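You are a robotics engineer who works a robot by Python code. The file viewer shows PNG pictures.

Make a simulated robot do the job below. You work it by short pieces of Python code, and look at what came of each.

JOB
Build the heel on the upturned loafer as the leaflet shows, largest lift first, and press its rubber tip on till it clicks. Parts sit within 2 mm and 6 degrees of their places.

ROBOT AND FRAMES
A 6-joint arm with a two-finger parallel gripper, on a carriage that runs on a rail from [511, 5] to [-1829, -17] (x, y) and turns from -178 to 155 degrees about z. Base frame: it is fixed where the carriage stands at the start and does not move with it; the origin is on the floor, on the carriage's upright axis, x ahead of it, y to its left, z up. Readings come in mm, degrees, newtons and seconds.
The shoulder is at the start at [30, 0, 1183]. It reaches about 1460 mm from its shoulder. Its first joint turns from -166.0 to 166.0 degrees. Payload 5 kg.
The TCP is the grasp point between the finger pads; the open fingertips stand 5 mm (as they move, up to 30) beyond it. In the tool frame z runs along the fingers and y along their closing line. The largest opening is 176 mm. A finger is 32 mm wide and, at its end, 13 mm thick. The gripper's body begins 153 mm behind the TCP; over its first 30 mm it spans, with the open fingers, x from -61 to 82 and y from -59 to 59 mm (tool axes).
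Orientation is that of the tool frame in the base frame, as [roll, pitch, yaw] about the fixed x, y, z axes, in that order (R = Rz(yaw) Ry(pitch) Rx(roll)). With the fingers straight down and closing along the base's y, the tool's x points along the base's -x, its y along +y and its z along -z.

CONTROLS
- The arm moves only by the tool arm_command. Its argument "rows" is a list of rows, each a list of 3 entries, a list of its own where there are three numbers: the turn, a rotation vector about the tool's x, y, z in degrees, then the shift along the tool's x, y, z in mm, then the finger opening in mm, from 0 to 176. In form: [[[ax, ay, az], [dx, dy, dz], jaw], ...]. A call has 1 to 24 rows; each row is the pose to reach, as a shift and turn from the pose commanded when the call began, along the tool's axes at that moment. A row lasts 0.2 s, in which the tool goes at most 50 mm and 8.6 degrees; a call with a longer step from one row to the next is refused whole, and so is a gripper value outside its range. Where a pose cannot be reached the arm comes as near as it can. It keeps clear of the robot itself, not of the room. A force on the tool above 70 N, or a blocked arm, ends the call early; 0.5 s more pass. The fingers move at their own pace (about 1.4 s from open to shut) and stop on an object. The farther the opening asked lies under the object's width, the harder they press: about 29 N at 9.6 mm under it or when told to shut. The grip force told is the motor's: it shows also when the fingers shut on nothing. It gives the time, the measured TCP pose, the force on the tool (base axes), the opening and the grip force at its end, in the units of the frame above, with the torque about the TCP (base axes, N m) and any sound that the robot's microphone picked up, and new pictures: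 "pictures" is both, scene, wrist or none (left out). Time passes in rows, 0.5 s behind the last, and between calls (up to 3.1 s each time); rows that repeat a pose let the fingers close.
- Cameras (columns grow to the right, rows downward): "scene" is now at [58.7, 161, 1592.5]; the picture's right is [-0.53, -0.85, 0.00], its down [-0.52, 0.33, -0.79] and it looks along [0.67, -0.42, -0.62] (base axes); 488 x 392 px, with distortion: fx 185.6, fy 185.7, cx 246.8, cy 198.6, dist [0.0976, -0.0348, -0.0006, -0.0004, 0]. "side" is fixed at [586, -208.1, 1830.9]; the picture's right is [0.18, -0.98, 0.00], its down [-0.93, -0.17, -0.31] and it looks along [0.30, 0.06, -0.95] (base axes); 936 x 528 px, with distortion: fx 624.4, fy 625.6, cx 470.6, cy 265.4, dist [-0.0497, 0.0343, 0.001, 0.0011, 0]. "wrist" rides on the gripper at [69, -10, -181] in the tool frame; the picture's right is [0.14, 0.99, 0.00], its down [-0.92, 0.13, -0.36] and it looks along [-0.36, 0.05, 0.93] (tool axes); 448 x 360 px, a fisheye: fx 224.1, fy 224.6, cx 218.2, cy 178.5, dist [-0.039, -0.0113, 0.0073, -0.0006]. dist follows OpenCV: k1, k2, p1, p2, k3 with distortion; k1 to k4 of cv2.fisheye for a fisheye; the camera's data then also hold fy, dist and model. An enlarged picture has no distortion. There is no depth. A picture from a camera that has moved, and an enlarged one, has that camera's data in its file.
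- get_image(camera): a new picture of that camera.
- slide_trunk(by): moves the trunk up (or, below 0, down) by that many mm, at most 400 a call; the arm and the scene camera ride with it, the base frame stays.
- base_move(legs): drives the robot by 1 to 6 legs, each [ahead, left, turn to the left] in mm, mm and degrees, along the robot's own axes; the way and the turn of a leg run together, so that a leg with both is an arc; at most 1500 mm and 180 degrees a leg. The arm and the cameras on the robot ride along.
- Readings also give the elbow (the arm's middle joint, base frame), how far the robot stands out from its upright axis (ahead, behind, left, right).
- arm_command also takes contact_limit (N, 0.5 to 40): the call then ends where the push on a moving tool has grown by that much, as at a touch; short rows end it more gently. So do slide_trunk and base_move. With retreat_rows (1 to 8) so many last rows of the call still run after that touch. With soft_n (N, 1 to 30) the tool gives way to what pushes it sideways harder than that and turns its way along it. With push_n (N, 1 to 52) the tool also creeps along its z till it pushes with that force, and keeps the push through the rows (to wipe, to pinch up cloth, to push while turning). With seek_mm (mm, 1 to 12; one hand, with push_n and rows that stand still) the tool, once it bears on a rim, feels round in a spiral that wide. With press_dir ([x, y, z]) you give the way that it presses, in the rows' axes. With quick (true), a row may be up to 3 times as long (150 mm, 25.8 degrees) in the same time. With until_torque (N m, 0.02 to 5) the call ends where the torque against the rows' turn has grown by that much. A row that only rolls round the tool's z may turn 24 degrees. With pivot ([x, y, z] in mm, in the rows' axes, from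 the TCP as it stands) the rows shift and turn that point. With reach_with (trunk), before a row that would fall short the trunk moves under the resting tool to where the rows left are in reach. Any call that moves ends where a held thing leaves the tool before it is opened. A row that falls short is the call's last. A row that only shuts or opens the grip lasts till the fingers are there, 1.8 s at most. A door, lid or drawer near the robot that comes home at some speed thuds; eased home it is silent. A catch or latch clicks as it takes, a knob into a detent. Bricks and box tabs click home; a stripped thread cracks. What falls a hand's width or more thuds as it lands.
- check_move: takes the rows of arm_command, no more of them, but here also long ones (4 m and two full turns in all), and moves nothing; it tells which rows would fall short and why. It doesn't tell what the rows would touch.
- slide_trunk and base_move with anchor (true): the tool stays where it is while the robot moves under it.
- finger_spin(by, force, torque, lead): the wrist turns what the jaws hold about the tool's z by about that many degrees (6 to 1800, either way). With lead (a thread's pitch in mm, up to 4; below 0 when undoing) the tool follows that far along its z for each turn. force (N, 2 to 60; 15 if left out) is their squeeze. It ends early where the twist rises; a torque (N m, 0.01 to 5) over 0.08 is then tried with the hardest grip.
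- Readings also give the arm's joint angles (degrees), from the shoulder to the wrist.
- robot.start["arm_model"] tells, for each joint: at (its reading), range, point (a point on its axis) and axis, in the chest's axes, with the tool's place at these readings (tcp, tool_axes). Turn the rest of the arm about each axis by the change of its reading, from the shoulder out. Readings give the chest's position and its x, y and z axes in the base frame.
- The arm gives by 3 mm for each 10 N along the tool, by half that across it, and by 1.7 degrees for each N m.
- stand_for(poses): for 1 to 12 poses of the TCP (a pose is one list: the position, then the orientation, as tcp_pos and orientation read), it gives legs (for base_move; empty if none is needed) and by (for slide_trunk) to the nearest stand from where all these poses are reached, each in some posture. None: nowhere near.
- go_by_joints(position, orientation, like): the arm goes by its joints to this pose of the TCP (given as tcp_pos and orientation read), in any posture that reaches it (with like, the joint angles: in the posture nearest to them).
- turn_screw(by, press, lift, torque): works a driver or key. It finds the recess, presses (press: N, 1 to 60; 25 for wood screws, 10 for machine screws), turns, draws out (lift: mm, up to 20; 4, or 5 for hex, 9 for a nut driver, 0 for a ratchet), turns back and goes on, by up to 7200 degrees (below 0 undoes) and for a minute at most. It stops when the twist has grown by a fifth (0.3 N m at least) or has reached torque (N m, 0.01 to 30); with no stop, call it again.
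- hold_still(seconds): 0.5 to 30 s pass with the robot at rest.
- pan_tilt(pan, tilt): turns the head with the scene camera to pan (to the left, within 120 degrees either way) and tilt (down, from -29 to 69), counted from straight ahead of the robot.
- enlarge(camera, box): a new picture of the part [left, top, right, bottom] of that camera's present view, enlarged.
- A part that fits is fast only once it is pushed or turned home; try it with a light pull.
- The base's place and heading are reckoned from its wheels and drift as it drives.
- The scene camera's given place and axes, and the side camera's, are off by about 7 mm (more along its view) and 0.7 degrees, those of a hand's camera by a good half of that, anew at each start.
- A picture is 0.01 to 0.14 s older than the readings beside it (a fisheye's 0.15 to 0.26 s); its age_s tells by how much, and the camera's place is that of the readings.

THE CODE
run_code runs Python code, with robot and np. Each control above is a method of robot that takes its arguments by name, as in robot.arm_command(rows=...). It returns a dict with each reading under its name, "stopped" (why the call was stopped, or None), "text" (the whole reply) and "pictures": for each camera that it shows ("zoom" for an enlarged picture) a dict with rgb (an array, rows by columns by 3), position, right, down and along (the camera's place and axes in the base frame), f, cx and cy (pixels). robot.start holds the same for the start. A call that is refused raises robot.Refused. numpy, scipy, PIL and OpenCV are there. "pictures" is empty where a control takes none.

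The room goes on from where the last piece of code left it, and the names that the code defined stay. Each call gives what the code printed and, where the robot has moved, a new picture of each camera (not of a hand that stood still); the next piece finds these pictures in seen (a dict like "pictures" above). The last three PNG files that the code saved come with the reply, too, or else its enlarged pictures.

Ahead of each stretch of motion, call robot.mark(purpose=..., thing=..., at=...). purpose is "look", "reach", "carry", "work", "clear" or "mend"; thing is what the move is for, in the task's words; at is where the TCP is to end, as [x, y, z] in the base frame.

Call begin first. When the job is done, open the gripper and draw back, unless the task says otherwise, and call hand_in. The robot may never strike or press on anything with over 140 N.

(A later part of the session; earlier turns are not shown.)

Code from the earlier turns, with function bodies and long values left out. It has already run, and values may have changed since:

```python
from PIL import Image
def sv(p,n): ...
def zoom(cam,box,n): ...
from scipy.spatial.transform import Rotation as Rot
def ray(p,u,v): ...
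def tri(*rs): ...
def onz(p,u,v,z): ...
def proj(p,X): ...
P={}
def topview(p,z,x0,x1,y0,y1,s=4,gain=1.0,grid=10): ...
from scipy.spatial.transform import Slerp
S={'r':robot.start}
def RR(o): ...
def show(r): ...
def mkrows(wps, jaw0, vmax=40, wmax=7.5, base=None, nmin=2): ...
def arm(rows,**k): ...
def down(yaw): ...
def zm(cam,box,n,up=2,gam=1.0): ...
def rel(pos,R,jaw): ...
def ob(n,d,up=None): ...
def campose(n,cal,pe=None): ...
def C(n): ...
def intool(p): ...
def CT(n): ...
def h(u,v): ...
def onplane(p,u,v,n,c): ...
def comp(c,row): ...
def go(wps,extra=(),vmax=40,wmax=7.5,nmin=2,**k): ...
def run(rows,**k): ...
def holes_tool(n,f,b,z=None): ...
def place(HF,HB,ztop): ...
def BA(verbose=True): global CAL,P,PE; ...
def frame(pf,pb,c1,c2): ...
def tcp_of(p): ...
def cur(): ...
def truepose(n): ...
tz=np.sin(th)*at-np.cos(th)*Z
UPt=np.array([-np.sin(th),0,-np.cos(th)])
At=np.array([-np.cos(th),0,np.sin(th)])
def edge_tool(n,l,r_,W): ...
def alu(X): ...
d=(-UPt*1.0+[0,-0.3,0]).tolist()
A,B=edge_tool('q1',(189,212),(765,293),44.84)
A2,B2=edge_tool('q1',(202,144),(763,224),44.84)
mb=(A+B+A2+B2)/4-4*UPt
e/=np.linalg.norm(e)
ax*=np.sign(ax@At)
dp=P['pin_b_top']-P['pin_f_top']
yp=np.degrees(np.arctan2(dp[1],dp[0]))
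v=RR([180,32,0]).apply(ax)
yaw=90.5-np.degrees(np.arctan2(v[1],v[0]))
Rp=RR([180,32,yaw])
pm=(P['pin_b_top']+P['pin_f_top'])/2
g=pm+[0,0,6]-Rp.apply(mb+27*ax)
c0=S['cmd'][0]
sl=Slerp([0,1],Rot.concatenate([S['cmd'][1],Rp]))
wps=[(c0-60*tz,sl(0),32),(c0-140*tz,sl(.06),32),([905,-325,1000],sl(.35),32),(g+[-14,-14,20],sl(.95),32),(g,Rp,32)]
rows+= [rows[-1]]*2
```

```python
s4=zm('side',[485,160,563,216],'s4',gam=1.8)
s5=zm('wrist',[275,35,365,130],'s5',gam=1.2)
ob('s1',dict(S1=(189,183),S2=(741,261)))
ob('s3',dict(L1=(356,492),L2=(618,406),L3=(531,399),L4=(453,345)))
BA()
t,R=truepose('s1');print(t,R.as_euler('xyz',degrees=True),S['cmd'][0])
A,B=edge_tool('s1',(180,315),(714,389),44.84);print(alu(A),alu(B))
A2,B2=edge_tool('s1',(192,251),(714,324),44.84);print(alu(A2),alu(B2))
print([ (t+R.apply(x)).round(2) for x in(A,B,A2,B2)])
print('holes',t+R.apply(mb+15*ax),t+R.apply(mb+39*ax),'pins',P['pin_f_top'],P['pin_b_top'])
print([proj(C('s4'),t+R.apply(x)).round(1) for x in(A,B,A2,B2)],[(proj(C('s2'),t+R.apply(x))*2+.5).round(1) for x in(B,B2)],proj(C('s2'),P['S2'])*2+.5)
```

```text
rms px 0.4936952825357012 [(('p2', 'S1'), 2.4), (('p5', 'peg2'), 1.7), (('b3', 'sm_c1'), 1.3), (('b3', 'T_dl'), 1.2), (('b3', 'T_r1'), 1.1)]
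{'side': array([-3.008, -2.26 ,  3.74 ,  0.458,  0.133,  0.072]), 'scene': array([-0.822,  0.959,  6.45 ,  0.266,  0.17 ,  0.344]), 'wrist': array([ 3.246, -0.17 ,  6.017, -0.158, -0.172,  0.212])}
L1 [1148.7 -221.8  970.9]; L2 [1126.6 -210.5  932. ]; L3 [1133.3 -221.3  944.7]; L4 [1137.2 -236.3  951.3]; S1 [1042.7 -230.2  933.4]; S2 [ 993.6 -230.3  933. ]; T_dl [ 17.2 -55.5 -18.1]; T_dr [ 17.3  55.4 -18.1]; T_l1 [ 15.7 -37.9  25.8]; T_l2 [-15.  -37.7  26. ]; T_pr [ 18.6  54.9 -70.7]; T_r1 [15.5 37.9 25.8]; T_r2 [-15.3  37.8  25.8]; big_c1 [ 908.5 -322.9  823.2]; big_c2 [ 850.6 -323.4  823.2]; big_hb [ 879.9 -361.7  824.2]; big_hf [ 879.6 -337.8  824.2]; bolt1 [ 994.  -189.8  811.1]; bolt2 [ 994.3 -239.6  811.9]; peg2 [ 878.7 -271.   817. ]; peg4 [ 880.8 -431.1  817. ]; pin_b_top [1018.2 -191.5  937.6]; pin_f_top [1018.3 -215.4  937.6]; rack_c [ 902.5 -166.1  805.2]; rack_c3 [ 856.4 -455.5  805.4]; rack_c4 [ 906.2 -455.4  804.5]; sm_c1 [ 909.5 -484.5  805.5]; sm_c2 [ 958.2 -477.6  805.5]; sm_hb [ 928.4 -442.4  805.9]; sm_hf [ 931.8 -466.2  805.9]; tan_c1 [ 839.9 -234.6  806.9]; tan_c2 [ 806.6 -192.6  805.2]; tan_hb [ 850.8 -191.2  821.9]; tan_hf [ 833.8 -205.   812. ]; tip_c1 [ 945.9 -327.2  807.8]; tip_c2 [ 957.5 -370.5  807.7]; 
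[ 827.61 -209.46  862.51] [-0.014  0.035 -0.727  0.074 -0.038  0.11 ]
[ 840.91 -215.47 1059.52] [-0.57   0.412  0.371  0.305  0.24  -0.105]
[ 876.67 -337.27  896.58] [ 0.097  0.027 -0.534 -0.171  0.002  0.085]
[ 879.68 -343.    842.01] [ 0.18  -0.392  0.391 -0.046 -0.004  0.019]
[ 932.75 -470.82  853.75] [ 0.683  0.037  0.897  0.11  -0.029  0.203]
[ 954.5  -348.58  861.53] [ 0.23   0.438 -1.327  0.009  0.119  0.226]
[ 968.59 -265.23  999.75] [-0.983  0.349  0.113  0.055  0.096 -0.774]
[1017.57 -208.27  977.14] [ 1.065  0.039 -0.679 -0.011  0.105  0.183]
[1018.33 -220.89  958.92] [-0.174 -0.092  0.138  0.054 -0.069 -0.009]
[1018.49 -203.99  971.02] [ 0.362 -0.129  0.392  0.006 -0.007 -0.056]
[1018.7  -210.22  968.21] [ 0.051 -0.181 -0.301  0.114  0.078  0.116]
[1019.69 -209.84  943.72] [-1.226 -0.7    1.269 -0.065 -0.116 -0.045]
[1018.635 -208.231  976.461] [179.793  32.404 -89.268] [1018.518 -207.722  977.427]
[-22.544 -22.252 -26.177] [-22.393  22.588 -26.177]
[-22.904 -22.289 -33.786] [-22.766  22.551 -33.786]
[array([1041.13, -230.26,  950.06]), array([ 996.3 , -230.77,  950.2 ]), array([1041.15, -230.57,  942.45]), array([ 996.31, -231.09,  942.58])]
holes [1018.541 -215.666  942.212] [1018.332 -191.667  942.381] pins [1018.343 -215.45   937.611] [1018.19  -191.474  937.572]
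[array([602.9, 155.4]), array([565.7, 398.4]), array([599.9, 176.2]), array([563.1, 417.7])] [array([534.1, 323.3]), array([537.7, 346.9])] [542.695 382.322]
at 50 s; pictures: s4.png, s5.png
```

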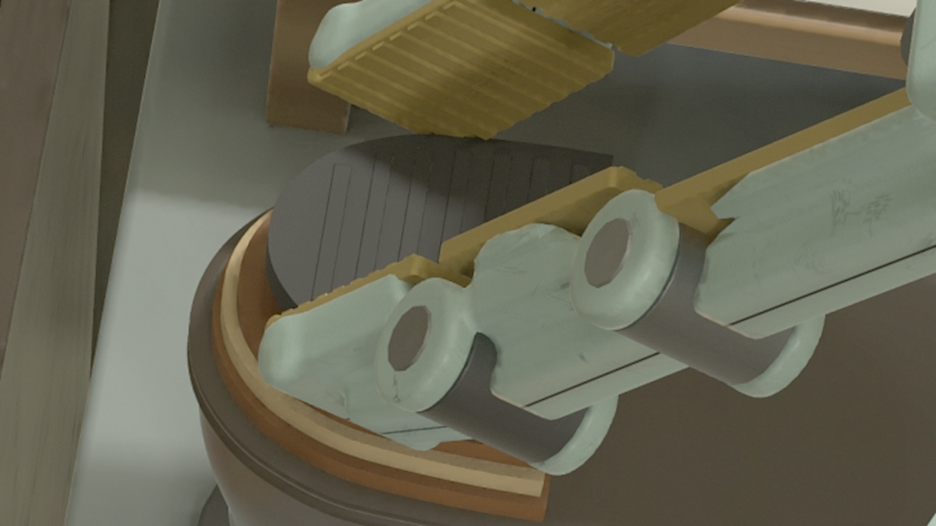

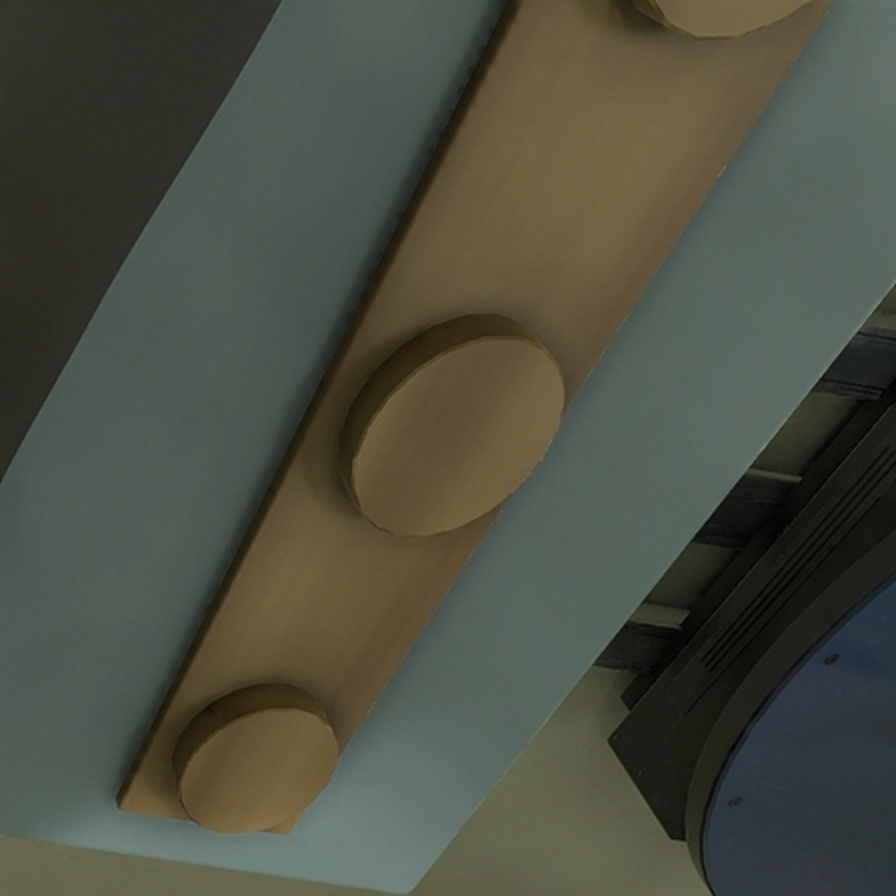

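```python
print(proj(C('s4'),P['S1']),proj(C('p3'),P['S1']),proj(C('p3'),P['S2']),proj(C('p3'),P['pin_f_top']),proj(C('p3'),P['pin_b_top']))
print('A',tri(ray(C('s1'),*h(180,315)),ray(C('s4'),613,156)))
print('S1',tri(ray(C('s1'),*h(189,183)),ray(C('p3'),594,97)))
print('S2',tri(ray(C('s1'),*h(741,261)),ray(C('p3'),551,361)))
print('B2',tri(ray(C('s1'),*h(714,324)),ray(C('s2'),*h(539,343))))
print('S2',tri(ray(C('s1'),*h(741,261)),ray(C('s2'),*h(541,381))))
Image.fromarray(np.hstack([topview(C('s4'),951.3,990,1050,-240,-165,8,1.8,5),topview(C('p3'),933.2,990,1050,-240,-165,8,1.2,5)])).save('t1.png')
Image.fromarray(np.hstack([topview(C('s1'),951.3,990,1050,-240,-165,8,1.8,5),topview(C('o3'),933.2,990,1050,-240,-165,8,1.2,5)])).save('t2.png')
```

```text
[593.531 191.685] [594.063  97.4  ] [550.931 361.121] [487.763 201.352] [345.926 178.479]
A (array([1040.776, -231.842,  951.564]), [np.float64(0.058409711884134595), np.float64(0.05840971188402852)])
S1 (array([1042.625, -230.235,  933.511]), [np.float64(0.0034586923339292148), np.float64(0.003458692333949516)])
S2 (array([ 993.618, -230.359,  933.043]), [np.float64(0.00044592779743894657), np.float64(0.0004459277974388781)])
B2 (array([ 996.53 , -231.807,  943.468]), [np.float64(0.002755342656189742), np.float64(0.002755342656214972)])
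S2 (array([ 993.807, -230.276,  933.277]), [np.float64(0.06183944814720809), np.float64(0.06183944814719499)])
at 50 s; pictures: t1.png, t2.png
```

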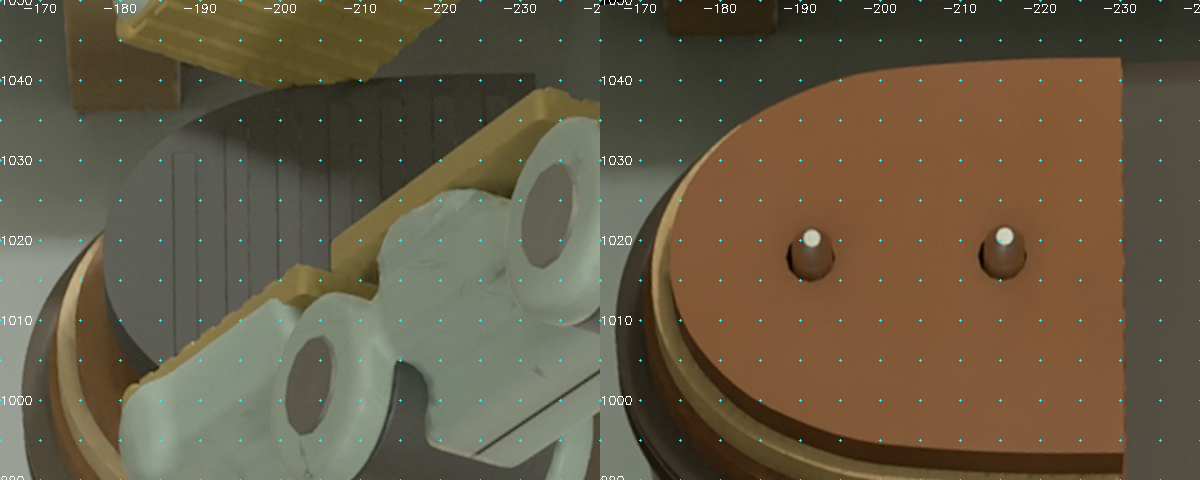

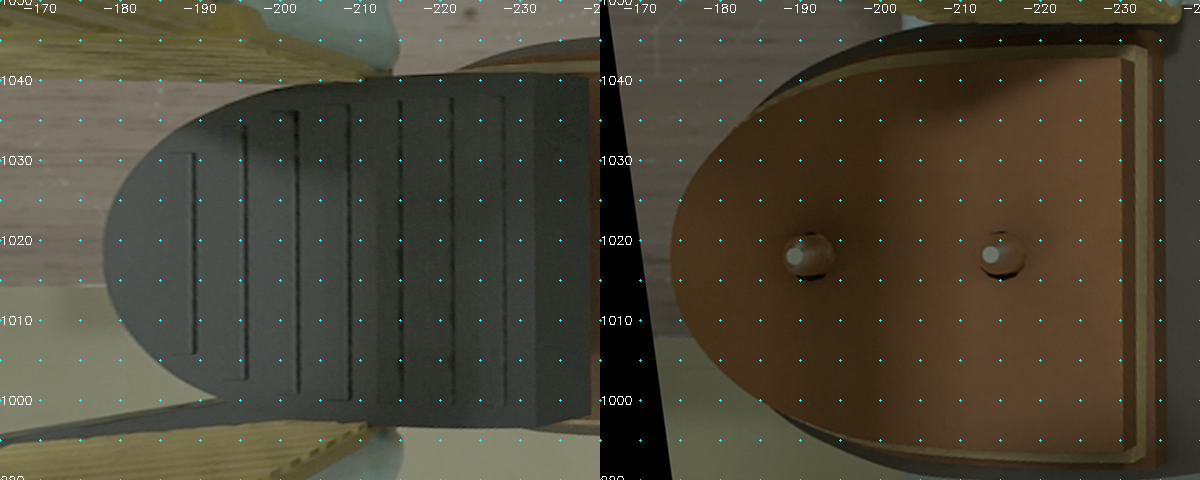

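```python
def brow(d,j): return [[0,0,0],S['cmd'][1].inv().apply(d).tolist(),j]
rows=[brow([-0.4,1.25,-z],32) for z in (1,2.5,4,5.2,6.4,7.6,8.8,10,11,12)]
cmd_before=S['cmd']
r=run(rows,contact_limit=7);print(r['text'])
u1=zm('wrist',[178,105,263,190],'u1',gam=1.8)
u2=zm('scene',[198,168,239,201],'u2',gam=1.6)
u4=zm('side',[485,160,563,216],'u4',gam=1.8)
```

```text
{'stopped': None, 'time': 52.6, 'tcp_pos': [1017.4, -206.9, 968.8], 'orientation': [180.0, 32.3, -89.2], 'ft_force': [-0.9, -1.0, 5.5], 'wrist_torque': [0.03, -0.03, 0.02], 'finger_gap': 43.2, 'finger_force': 28.2, 'joint angles': [21.2, 66.7, 0.0, 47.1, 30.0, 80.9, -120.8]}
10 rows; err [ 0.652 -1.358  1.503] [ 0.233 -0.033 -0.174] []
time: 52.6
tcp_pos: [1017.4, -206.9, 968.8]
orientation: [180.0, 32.3, -89.2]
ft_force: [-0.9, -1.0, 5.5]
wrist_torque: [0.03, -0.03, 0.02]
finger_gap: 43.2
finger_force: 28.2
joint angles: [21.2, 66.7, 0.0, 47.1, 30.0, 80.9, -120.8]
elbow: [601.4, -221.0, 1400.5]
joints allow a turn about the tool's z of: [290.0, -50.0]
trunk travel left (down, up): [-150.0, 200.0]
robot x, y, heading: [-0.9, -2.9, 0.0]
stands out: [1079.0, 2060.0, 359.0, 456.0]
chest position: [-0.8, -0.1, 1183.4]
chest axes: [[1.0, -0.0001, 0.0003], [0.0001, 1.0, -0.0001], [-0.0003, 0.0001, 1.0]]
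head pan, tilt: [-31.9, 38.1]
at 53 s; pictures: scene, wrist, side, u1.png, u2.png, u4.png
```

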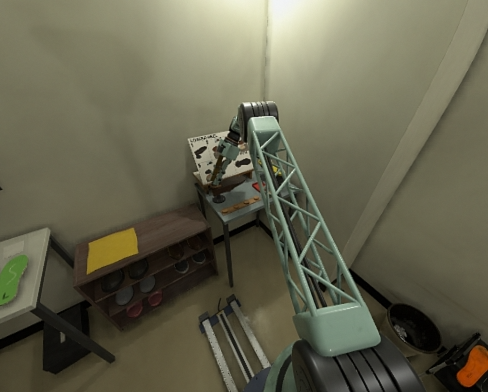

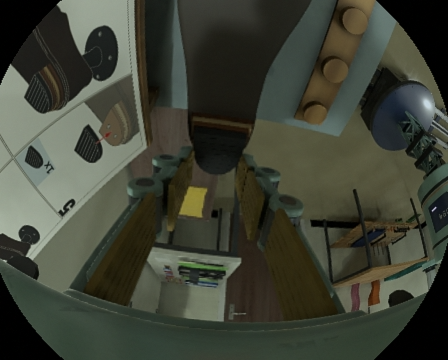

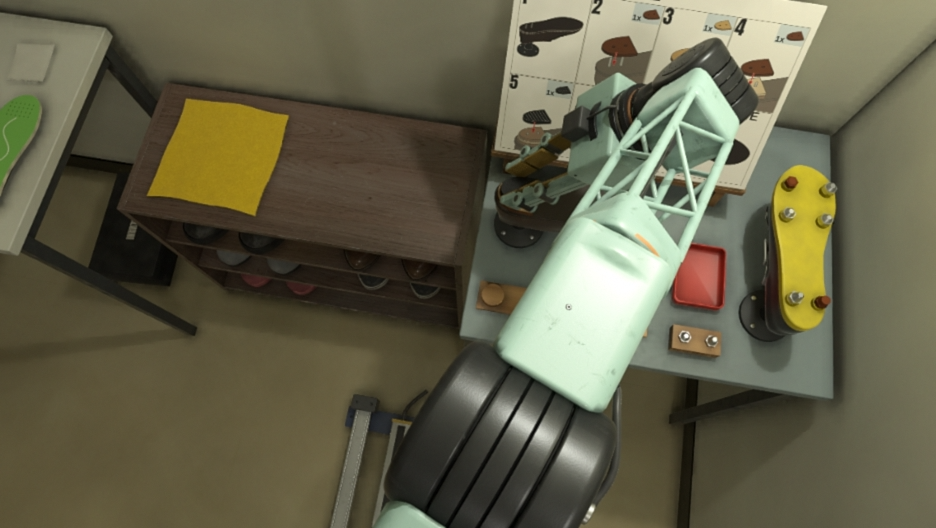

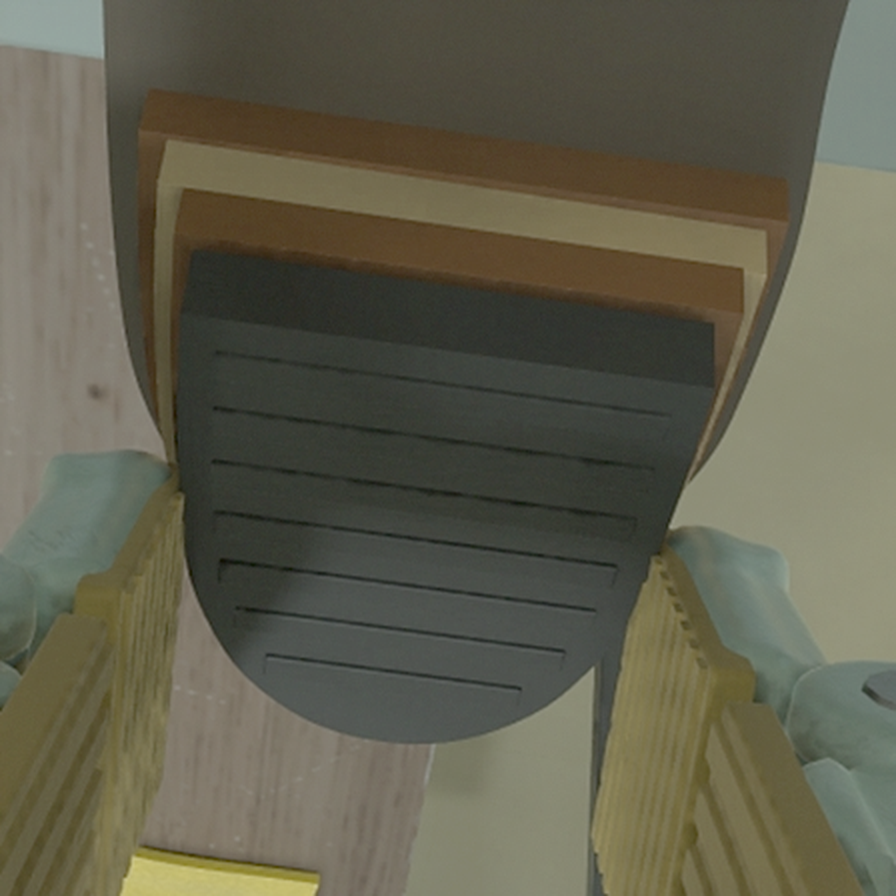

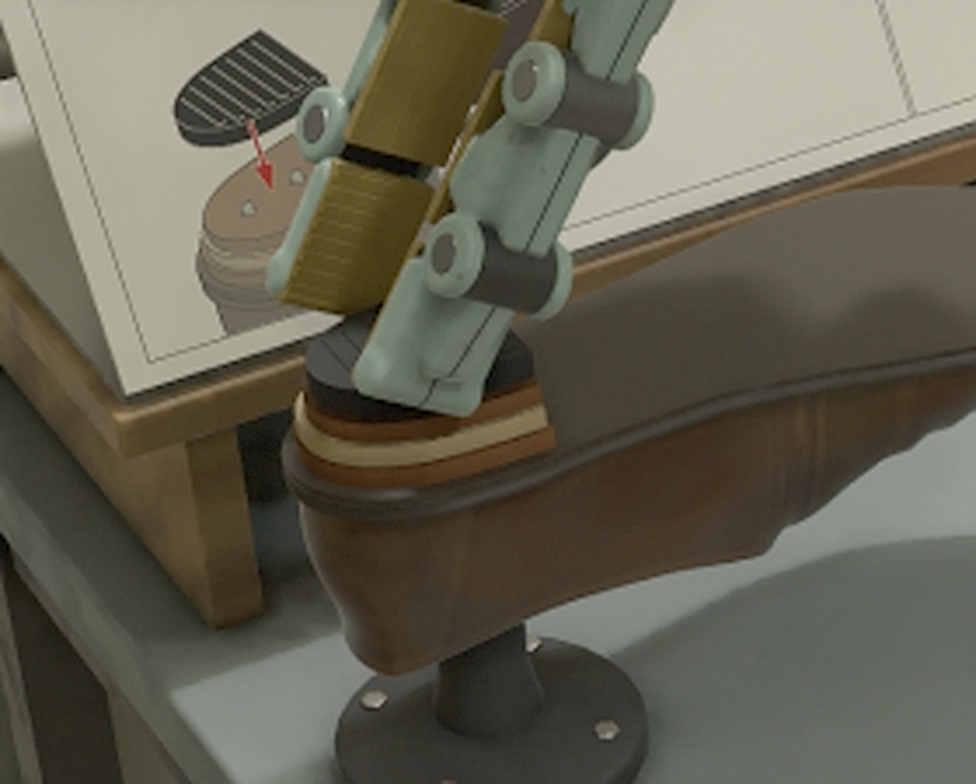

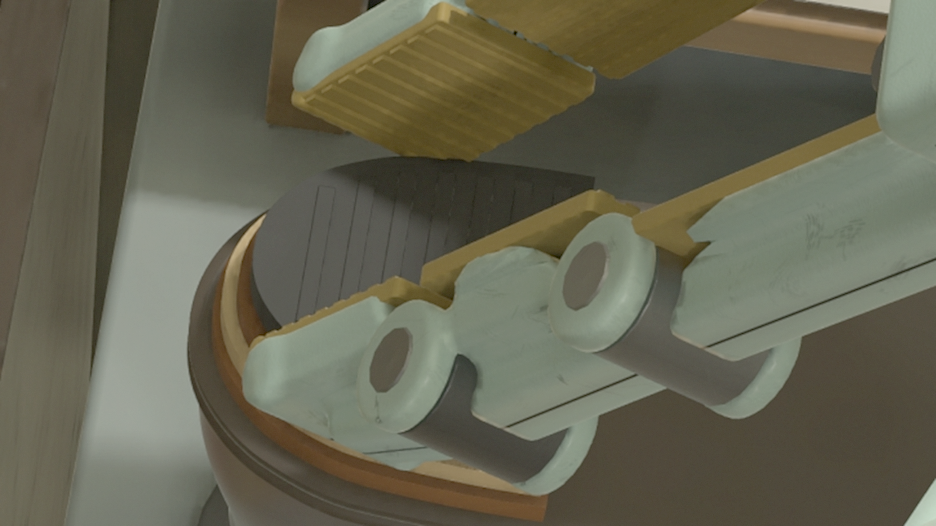

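```python
robot.mark(purpose='work',thing='rubber tip',at=[1018.1,-206.5,966.5])
dv=-UPt*2.0+np.array([0.0795,0,0.254])*24
rows=[[[0,0,0],(dv*k/8).tolist(),32] for k in range(1,9)];rows+=[rows[-1]]
cmd_touch=S['cmd']
r=run(rows,contact_limit=30);print(r['text'])
v1=zm('wrist',[178,105,263,190],'v1',gam=1.8)
v2=zm('scene',[198,168,239,201],'v2',gam=1.6)
v4=zm('side',[485,160,563,216],'v4',gam=1.8)
```

```text
{'stopped': None, 'time': 54.6, 'tcp_pos': [1017.1, -208.2, 967.2], 'orientation': [-179.9, 32.3, -89.2], 'ft_force': [-2.6, -4.1, 21.2], 'wrist_torque': [-0.05, 0.07, 0.01], 'finger_gap': 43.2, 'finger_force': 28.8, 'joint angles': [21.2, 66.8, 0.0, 47.1, 30.0, 80.8, -120.8]}
9 rows; err [ 0.075 -0.95   9.134] [ 0.256 -0.087 -0.059] []
time: 54.6
tcp_pos: [1017.1, -208.2, 967.2]
orientation: [-179.9, 32.3, -89.2]
ft_force: [-2.6, -4.1, 21.2]
wrist_torque: [-0.05, 0.07, 0.01]
finger_gap: 43.2
finger_force: 28.8
joint angles: [21.2, 66.8, 0.0, 47.1, 30.0, 80.8, -120.8]
elbow: [601.4, -222.8, 1397.4]
joints allow a turn about the tool's z of: [290.0, -50.0]
trunk travel left (down, up): [-150.0, 200.0]
robot x, y, heading: [-0.9, -2.9, 0.0]
stands out: [1079.0, 2060.0, 359.0, 456.0]
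chest position: [-1.1, 1.4, 1183.6]
chest axes: [[1.0, 0.0, 0.001], [0.0, 1.0, -0.0001], [-0.001, 0.0001, 1.0]]
head pan, tilt: [-31.9, 38.1]
heard: snap
at 55 s; pictures: scene, wrist, side, v1.png, v2.png, v4.png
```

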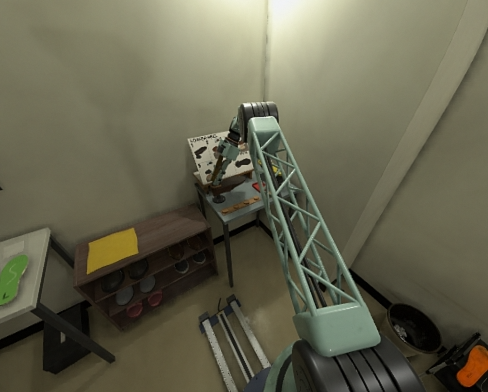

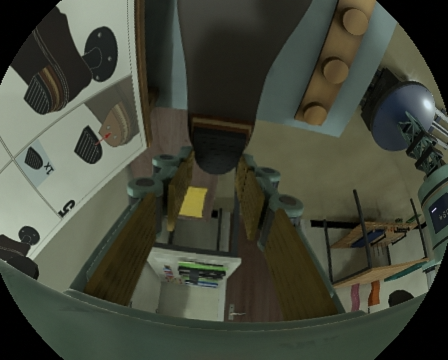

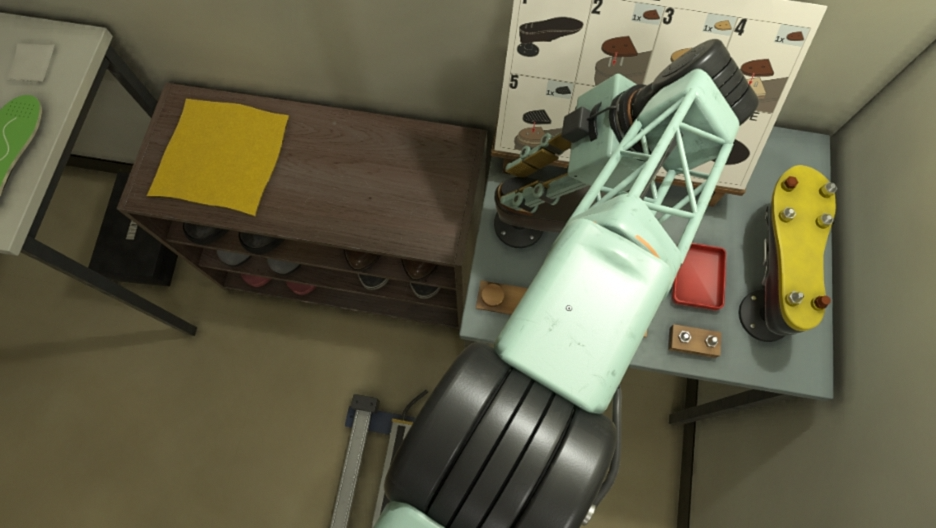

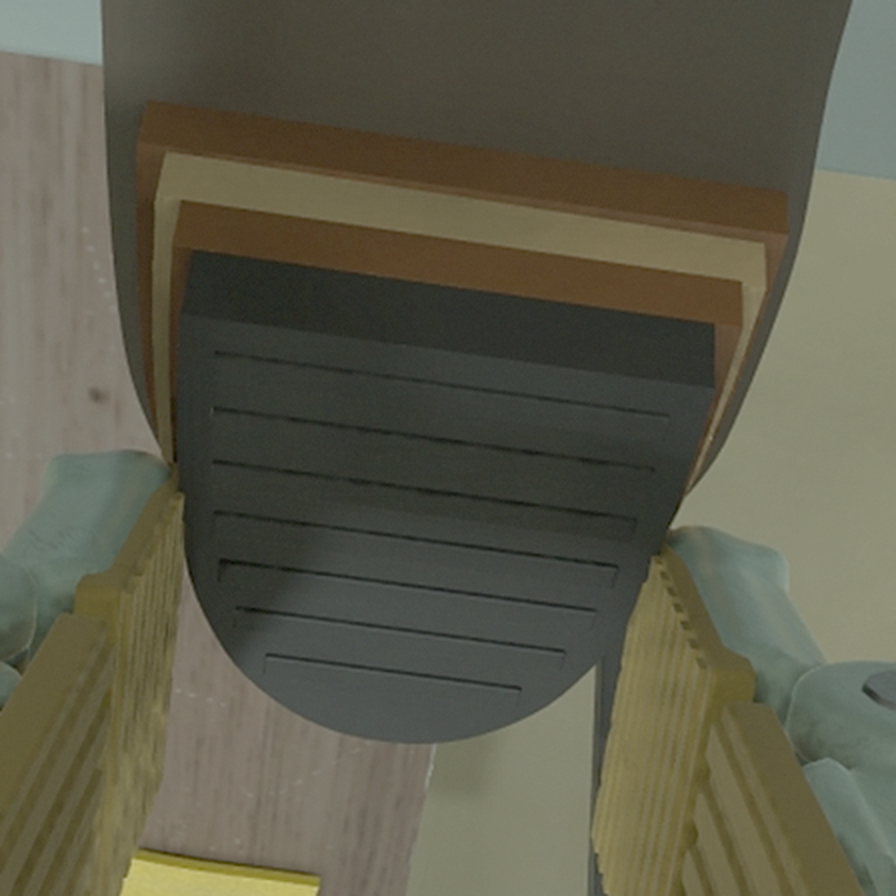

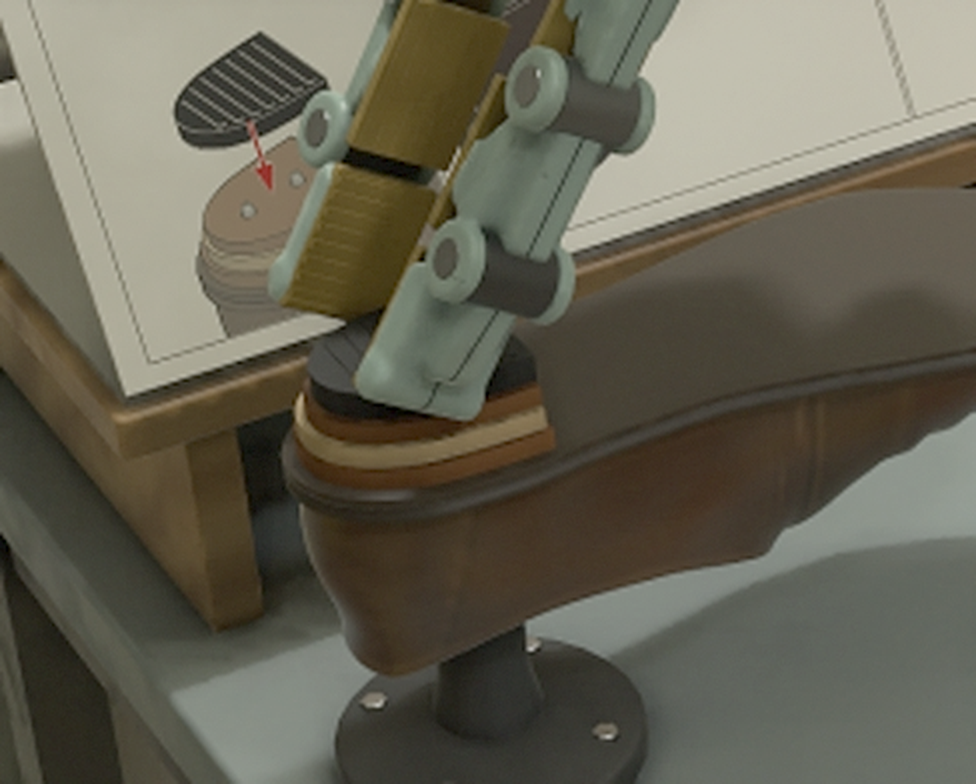

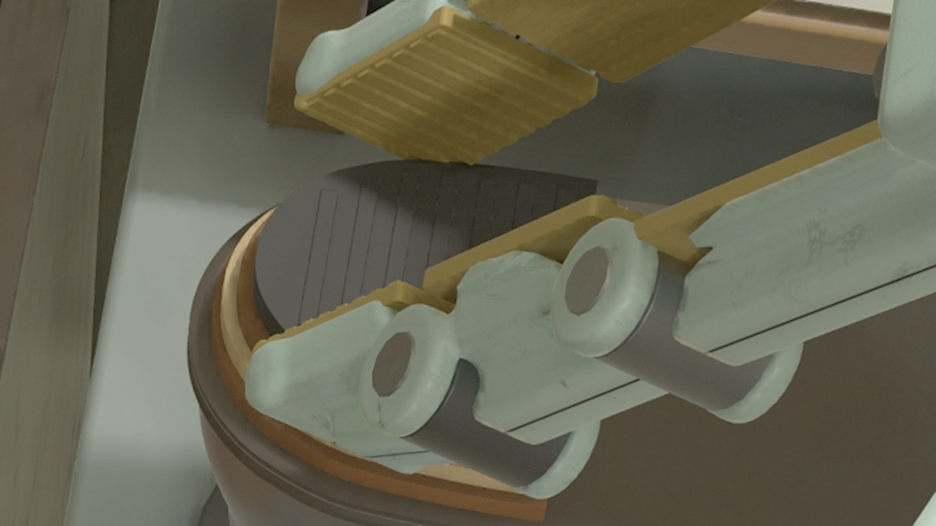

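```python
print(S['cmd'][0])
d=np.array([1018.0,-207.3,970.0])-S['cmd'][0]
rows=[brow(d*k,32) for k in (.3,.6,.85,1,1)]
r=run(rows);print(r['text'])
w1=zm('wrist',[178,105,263,190],'w1',gam=1.8)
w4=zm('side',[485,160,563,216],'w4',gam=1.8)
```

```text
[1018.095 -204.86   957.246]
{'stopped': None, 'time': 55.7, 'tcp_pos': [1017.1, -208.1, 967.3], 'orientation': [-179.9, 32.1, -89.2], 'ft_force': [-0.3, -1.6, -7.3], 'wrist_torque': [-0.09, -0.08, 0.0], 'finger_gap': 43.2, 'finger_force': 29.0, 'joint angles': [21.2, 66.5, 0.0, 47.6, 29.9, 80.5, -120.9]}
5 rows; err [ 0.7   0.62 -3.21] [ 0.114 -0.117 -0.123] []
time: 55.7
tcp_pos: [1017.1, -208.1, 967.3]
orientation: [-179.9, 32.1, -89.2]
ft_force: [-0.3, -1.6, -7.3]
wrist_torque: [-0.09, -0.08, 0.0]
finger_gap: 43.2
finger_force: 29.0
joint angles: [21.2, 66.5, 0.0, 47.6, 29.9, 80.5, -120.9]
elbow: [602.8, -222.4, 1401.6]
joints allow a turn about the tool's z of: [290.0, -50.0]
trunk travel left (down, up): [-150.0, 200.0]
robot x, y, heading: [-0.9, -2.9, 0.0]
stands out: [1079.0, 2060.0, 359.0, 455.0]
chest position: [1.6, -0.1, 1183.1]
chest axes: [[1.0, -0.0001, -0.0002], [0.0001, 1.0, 0.0002], [0.0002, -0.0002, 1.0]]
head pan, tilt: [-31.9, 38.1]
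at 56 s; pictures: scene, wrist, side, w1.png, w4.png
```

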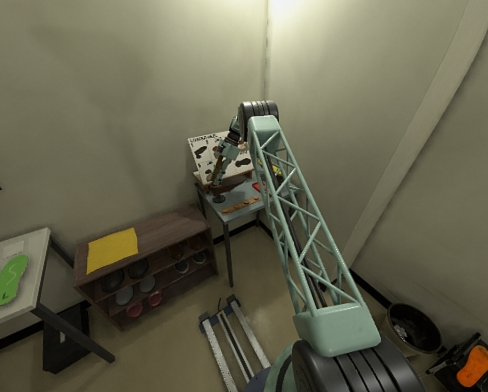

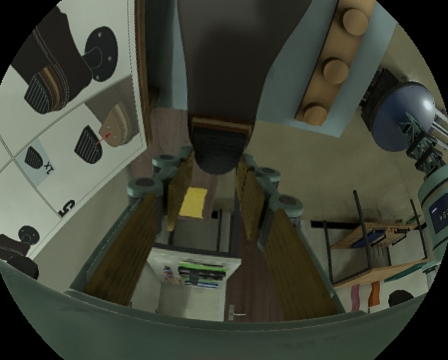

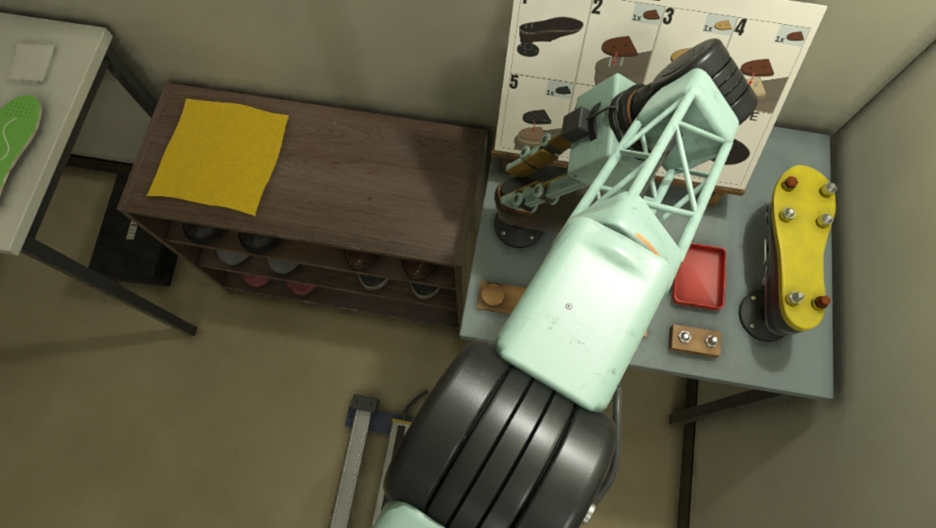

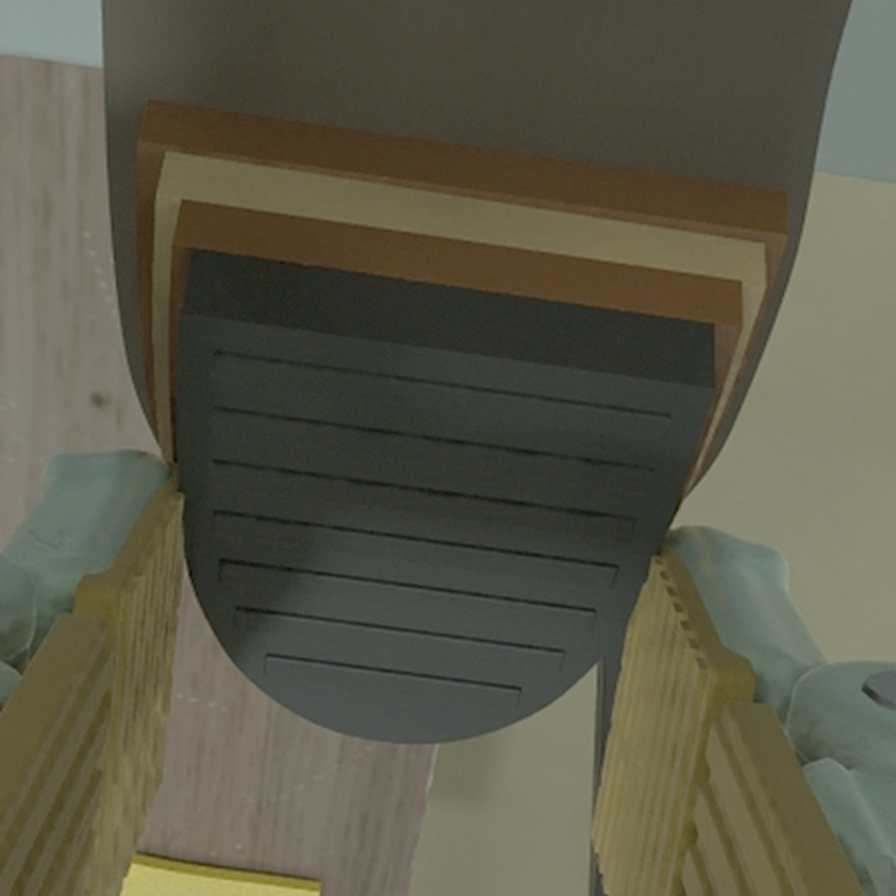

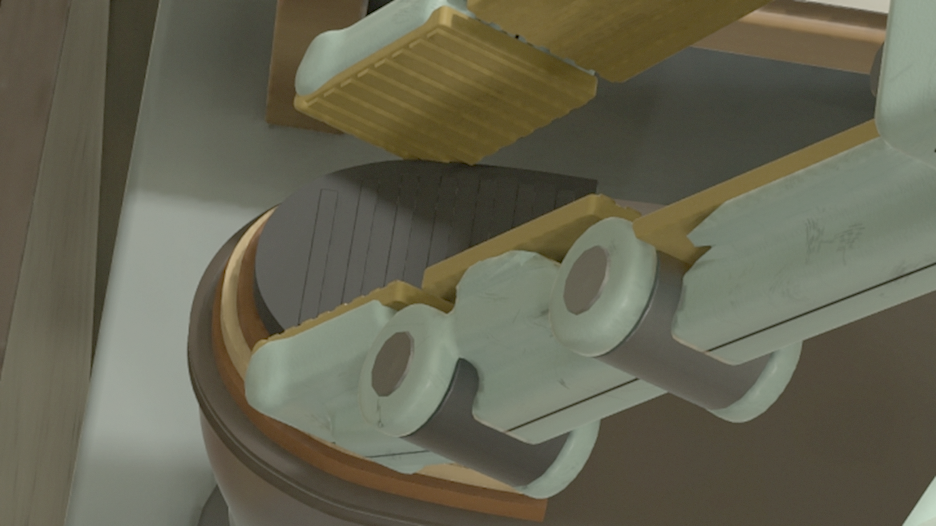

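```python
robot.mark(purpose='clear',thing='rubber tip',at=[940,-295,1100])
c0,R0=S['cmd']
rows=[[[0,0,0],[0,0,0],62]]+mkrows([(c0+R0.apply([0,0,-45]),R0,75),([940,-295,1100],R0,110)],62,base=S['cmd'])
r=run(rows);print([l for l in r['text'].split('\n') if 'heard' in l])
x1=zm('side',[485,170,563,226],'x1',gam=1.6)
x2=zm('scene',[198,168,239,201],'x2',gam=1.6)
x3=zm('side',[450,140,850,400],'x3',gam=1.1)
```

```text
{'stopped': None, 'time': 58.4, 'tcp_pos': [941.2, -297.3, 1101.2], 'orientation': [-179.7, 32.1, -89.3], 'ft_force': [-1.0, 0.3, 0.9], 'wrist_torque': [0.0, 0.03, 0.01], 'finger_gap': 109.8, 'finger_force': 0.1, 'joint angles': [27.5, 56.9, 0.0, 53.0, 28.1, 86.7, -123.9]}
7 rows; err [ 0.26 -2.32 -0.43] [ 0.116 -0.248 -0.451] []
[]
at 58 s; pictures: scene, wrist, side, x1.png, x2.png, x3.png
```

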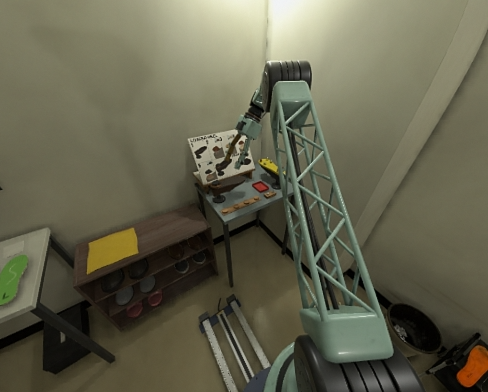

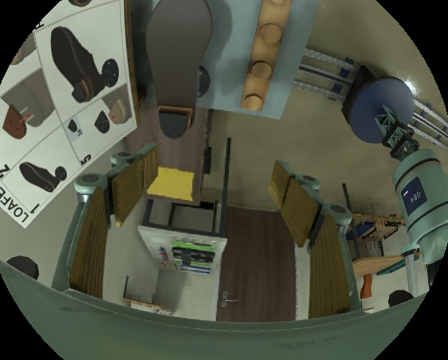

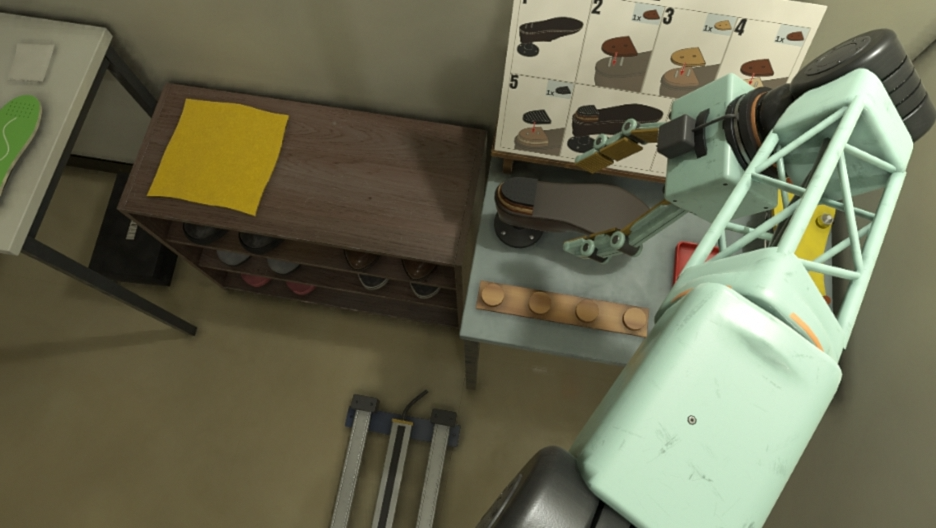

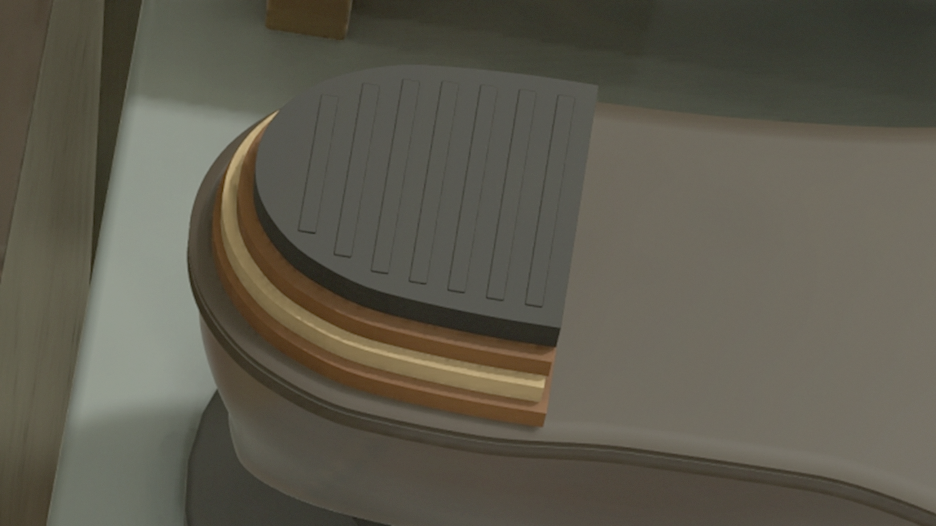

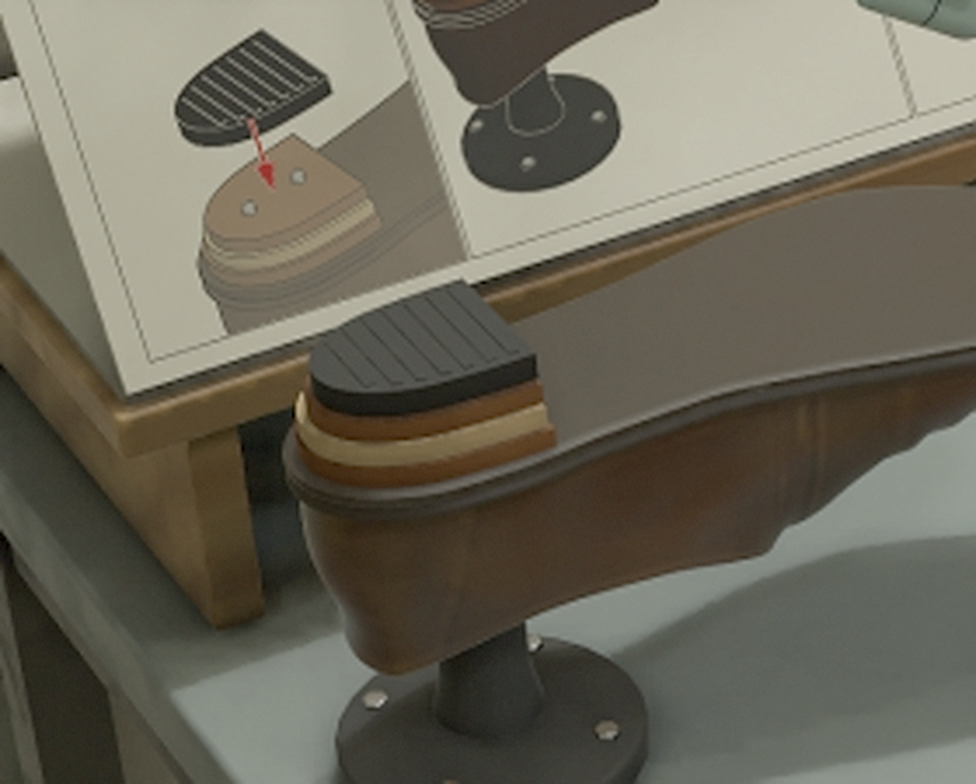

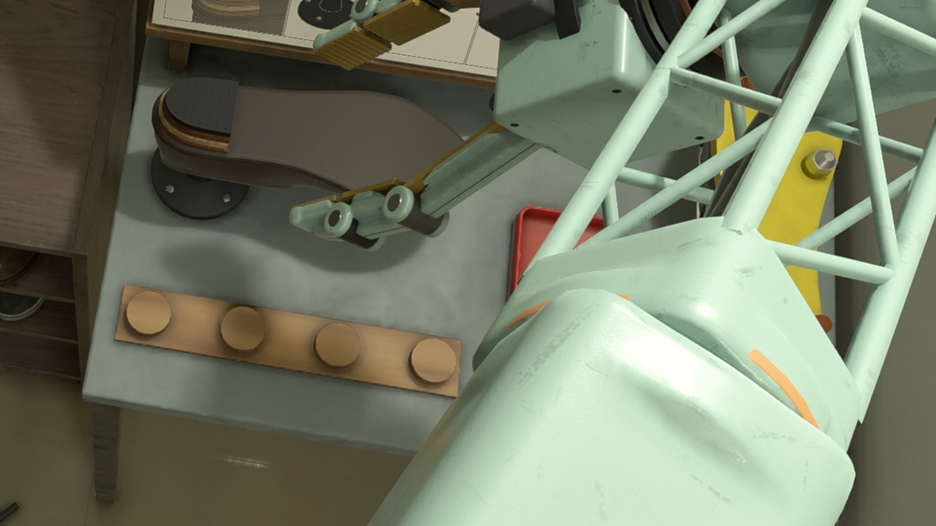

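Request:
hand_in()

```text
Handed in.
```

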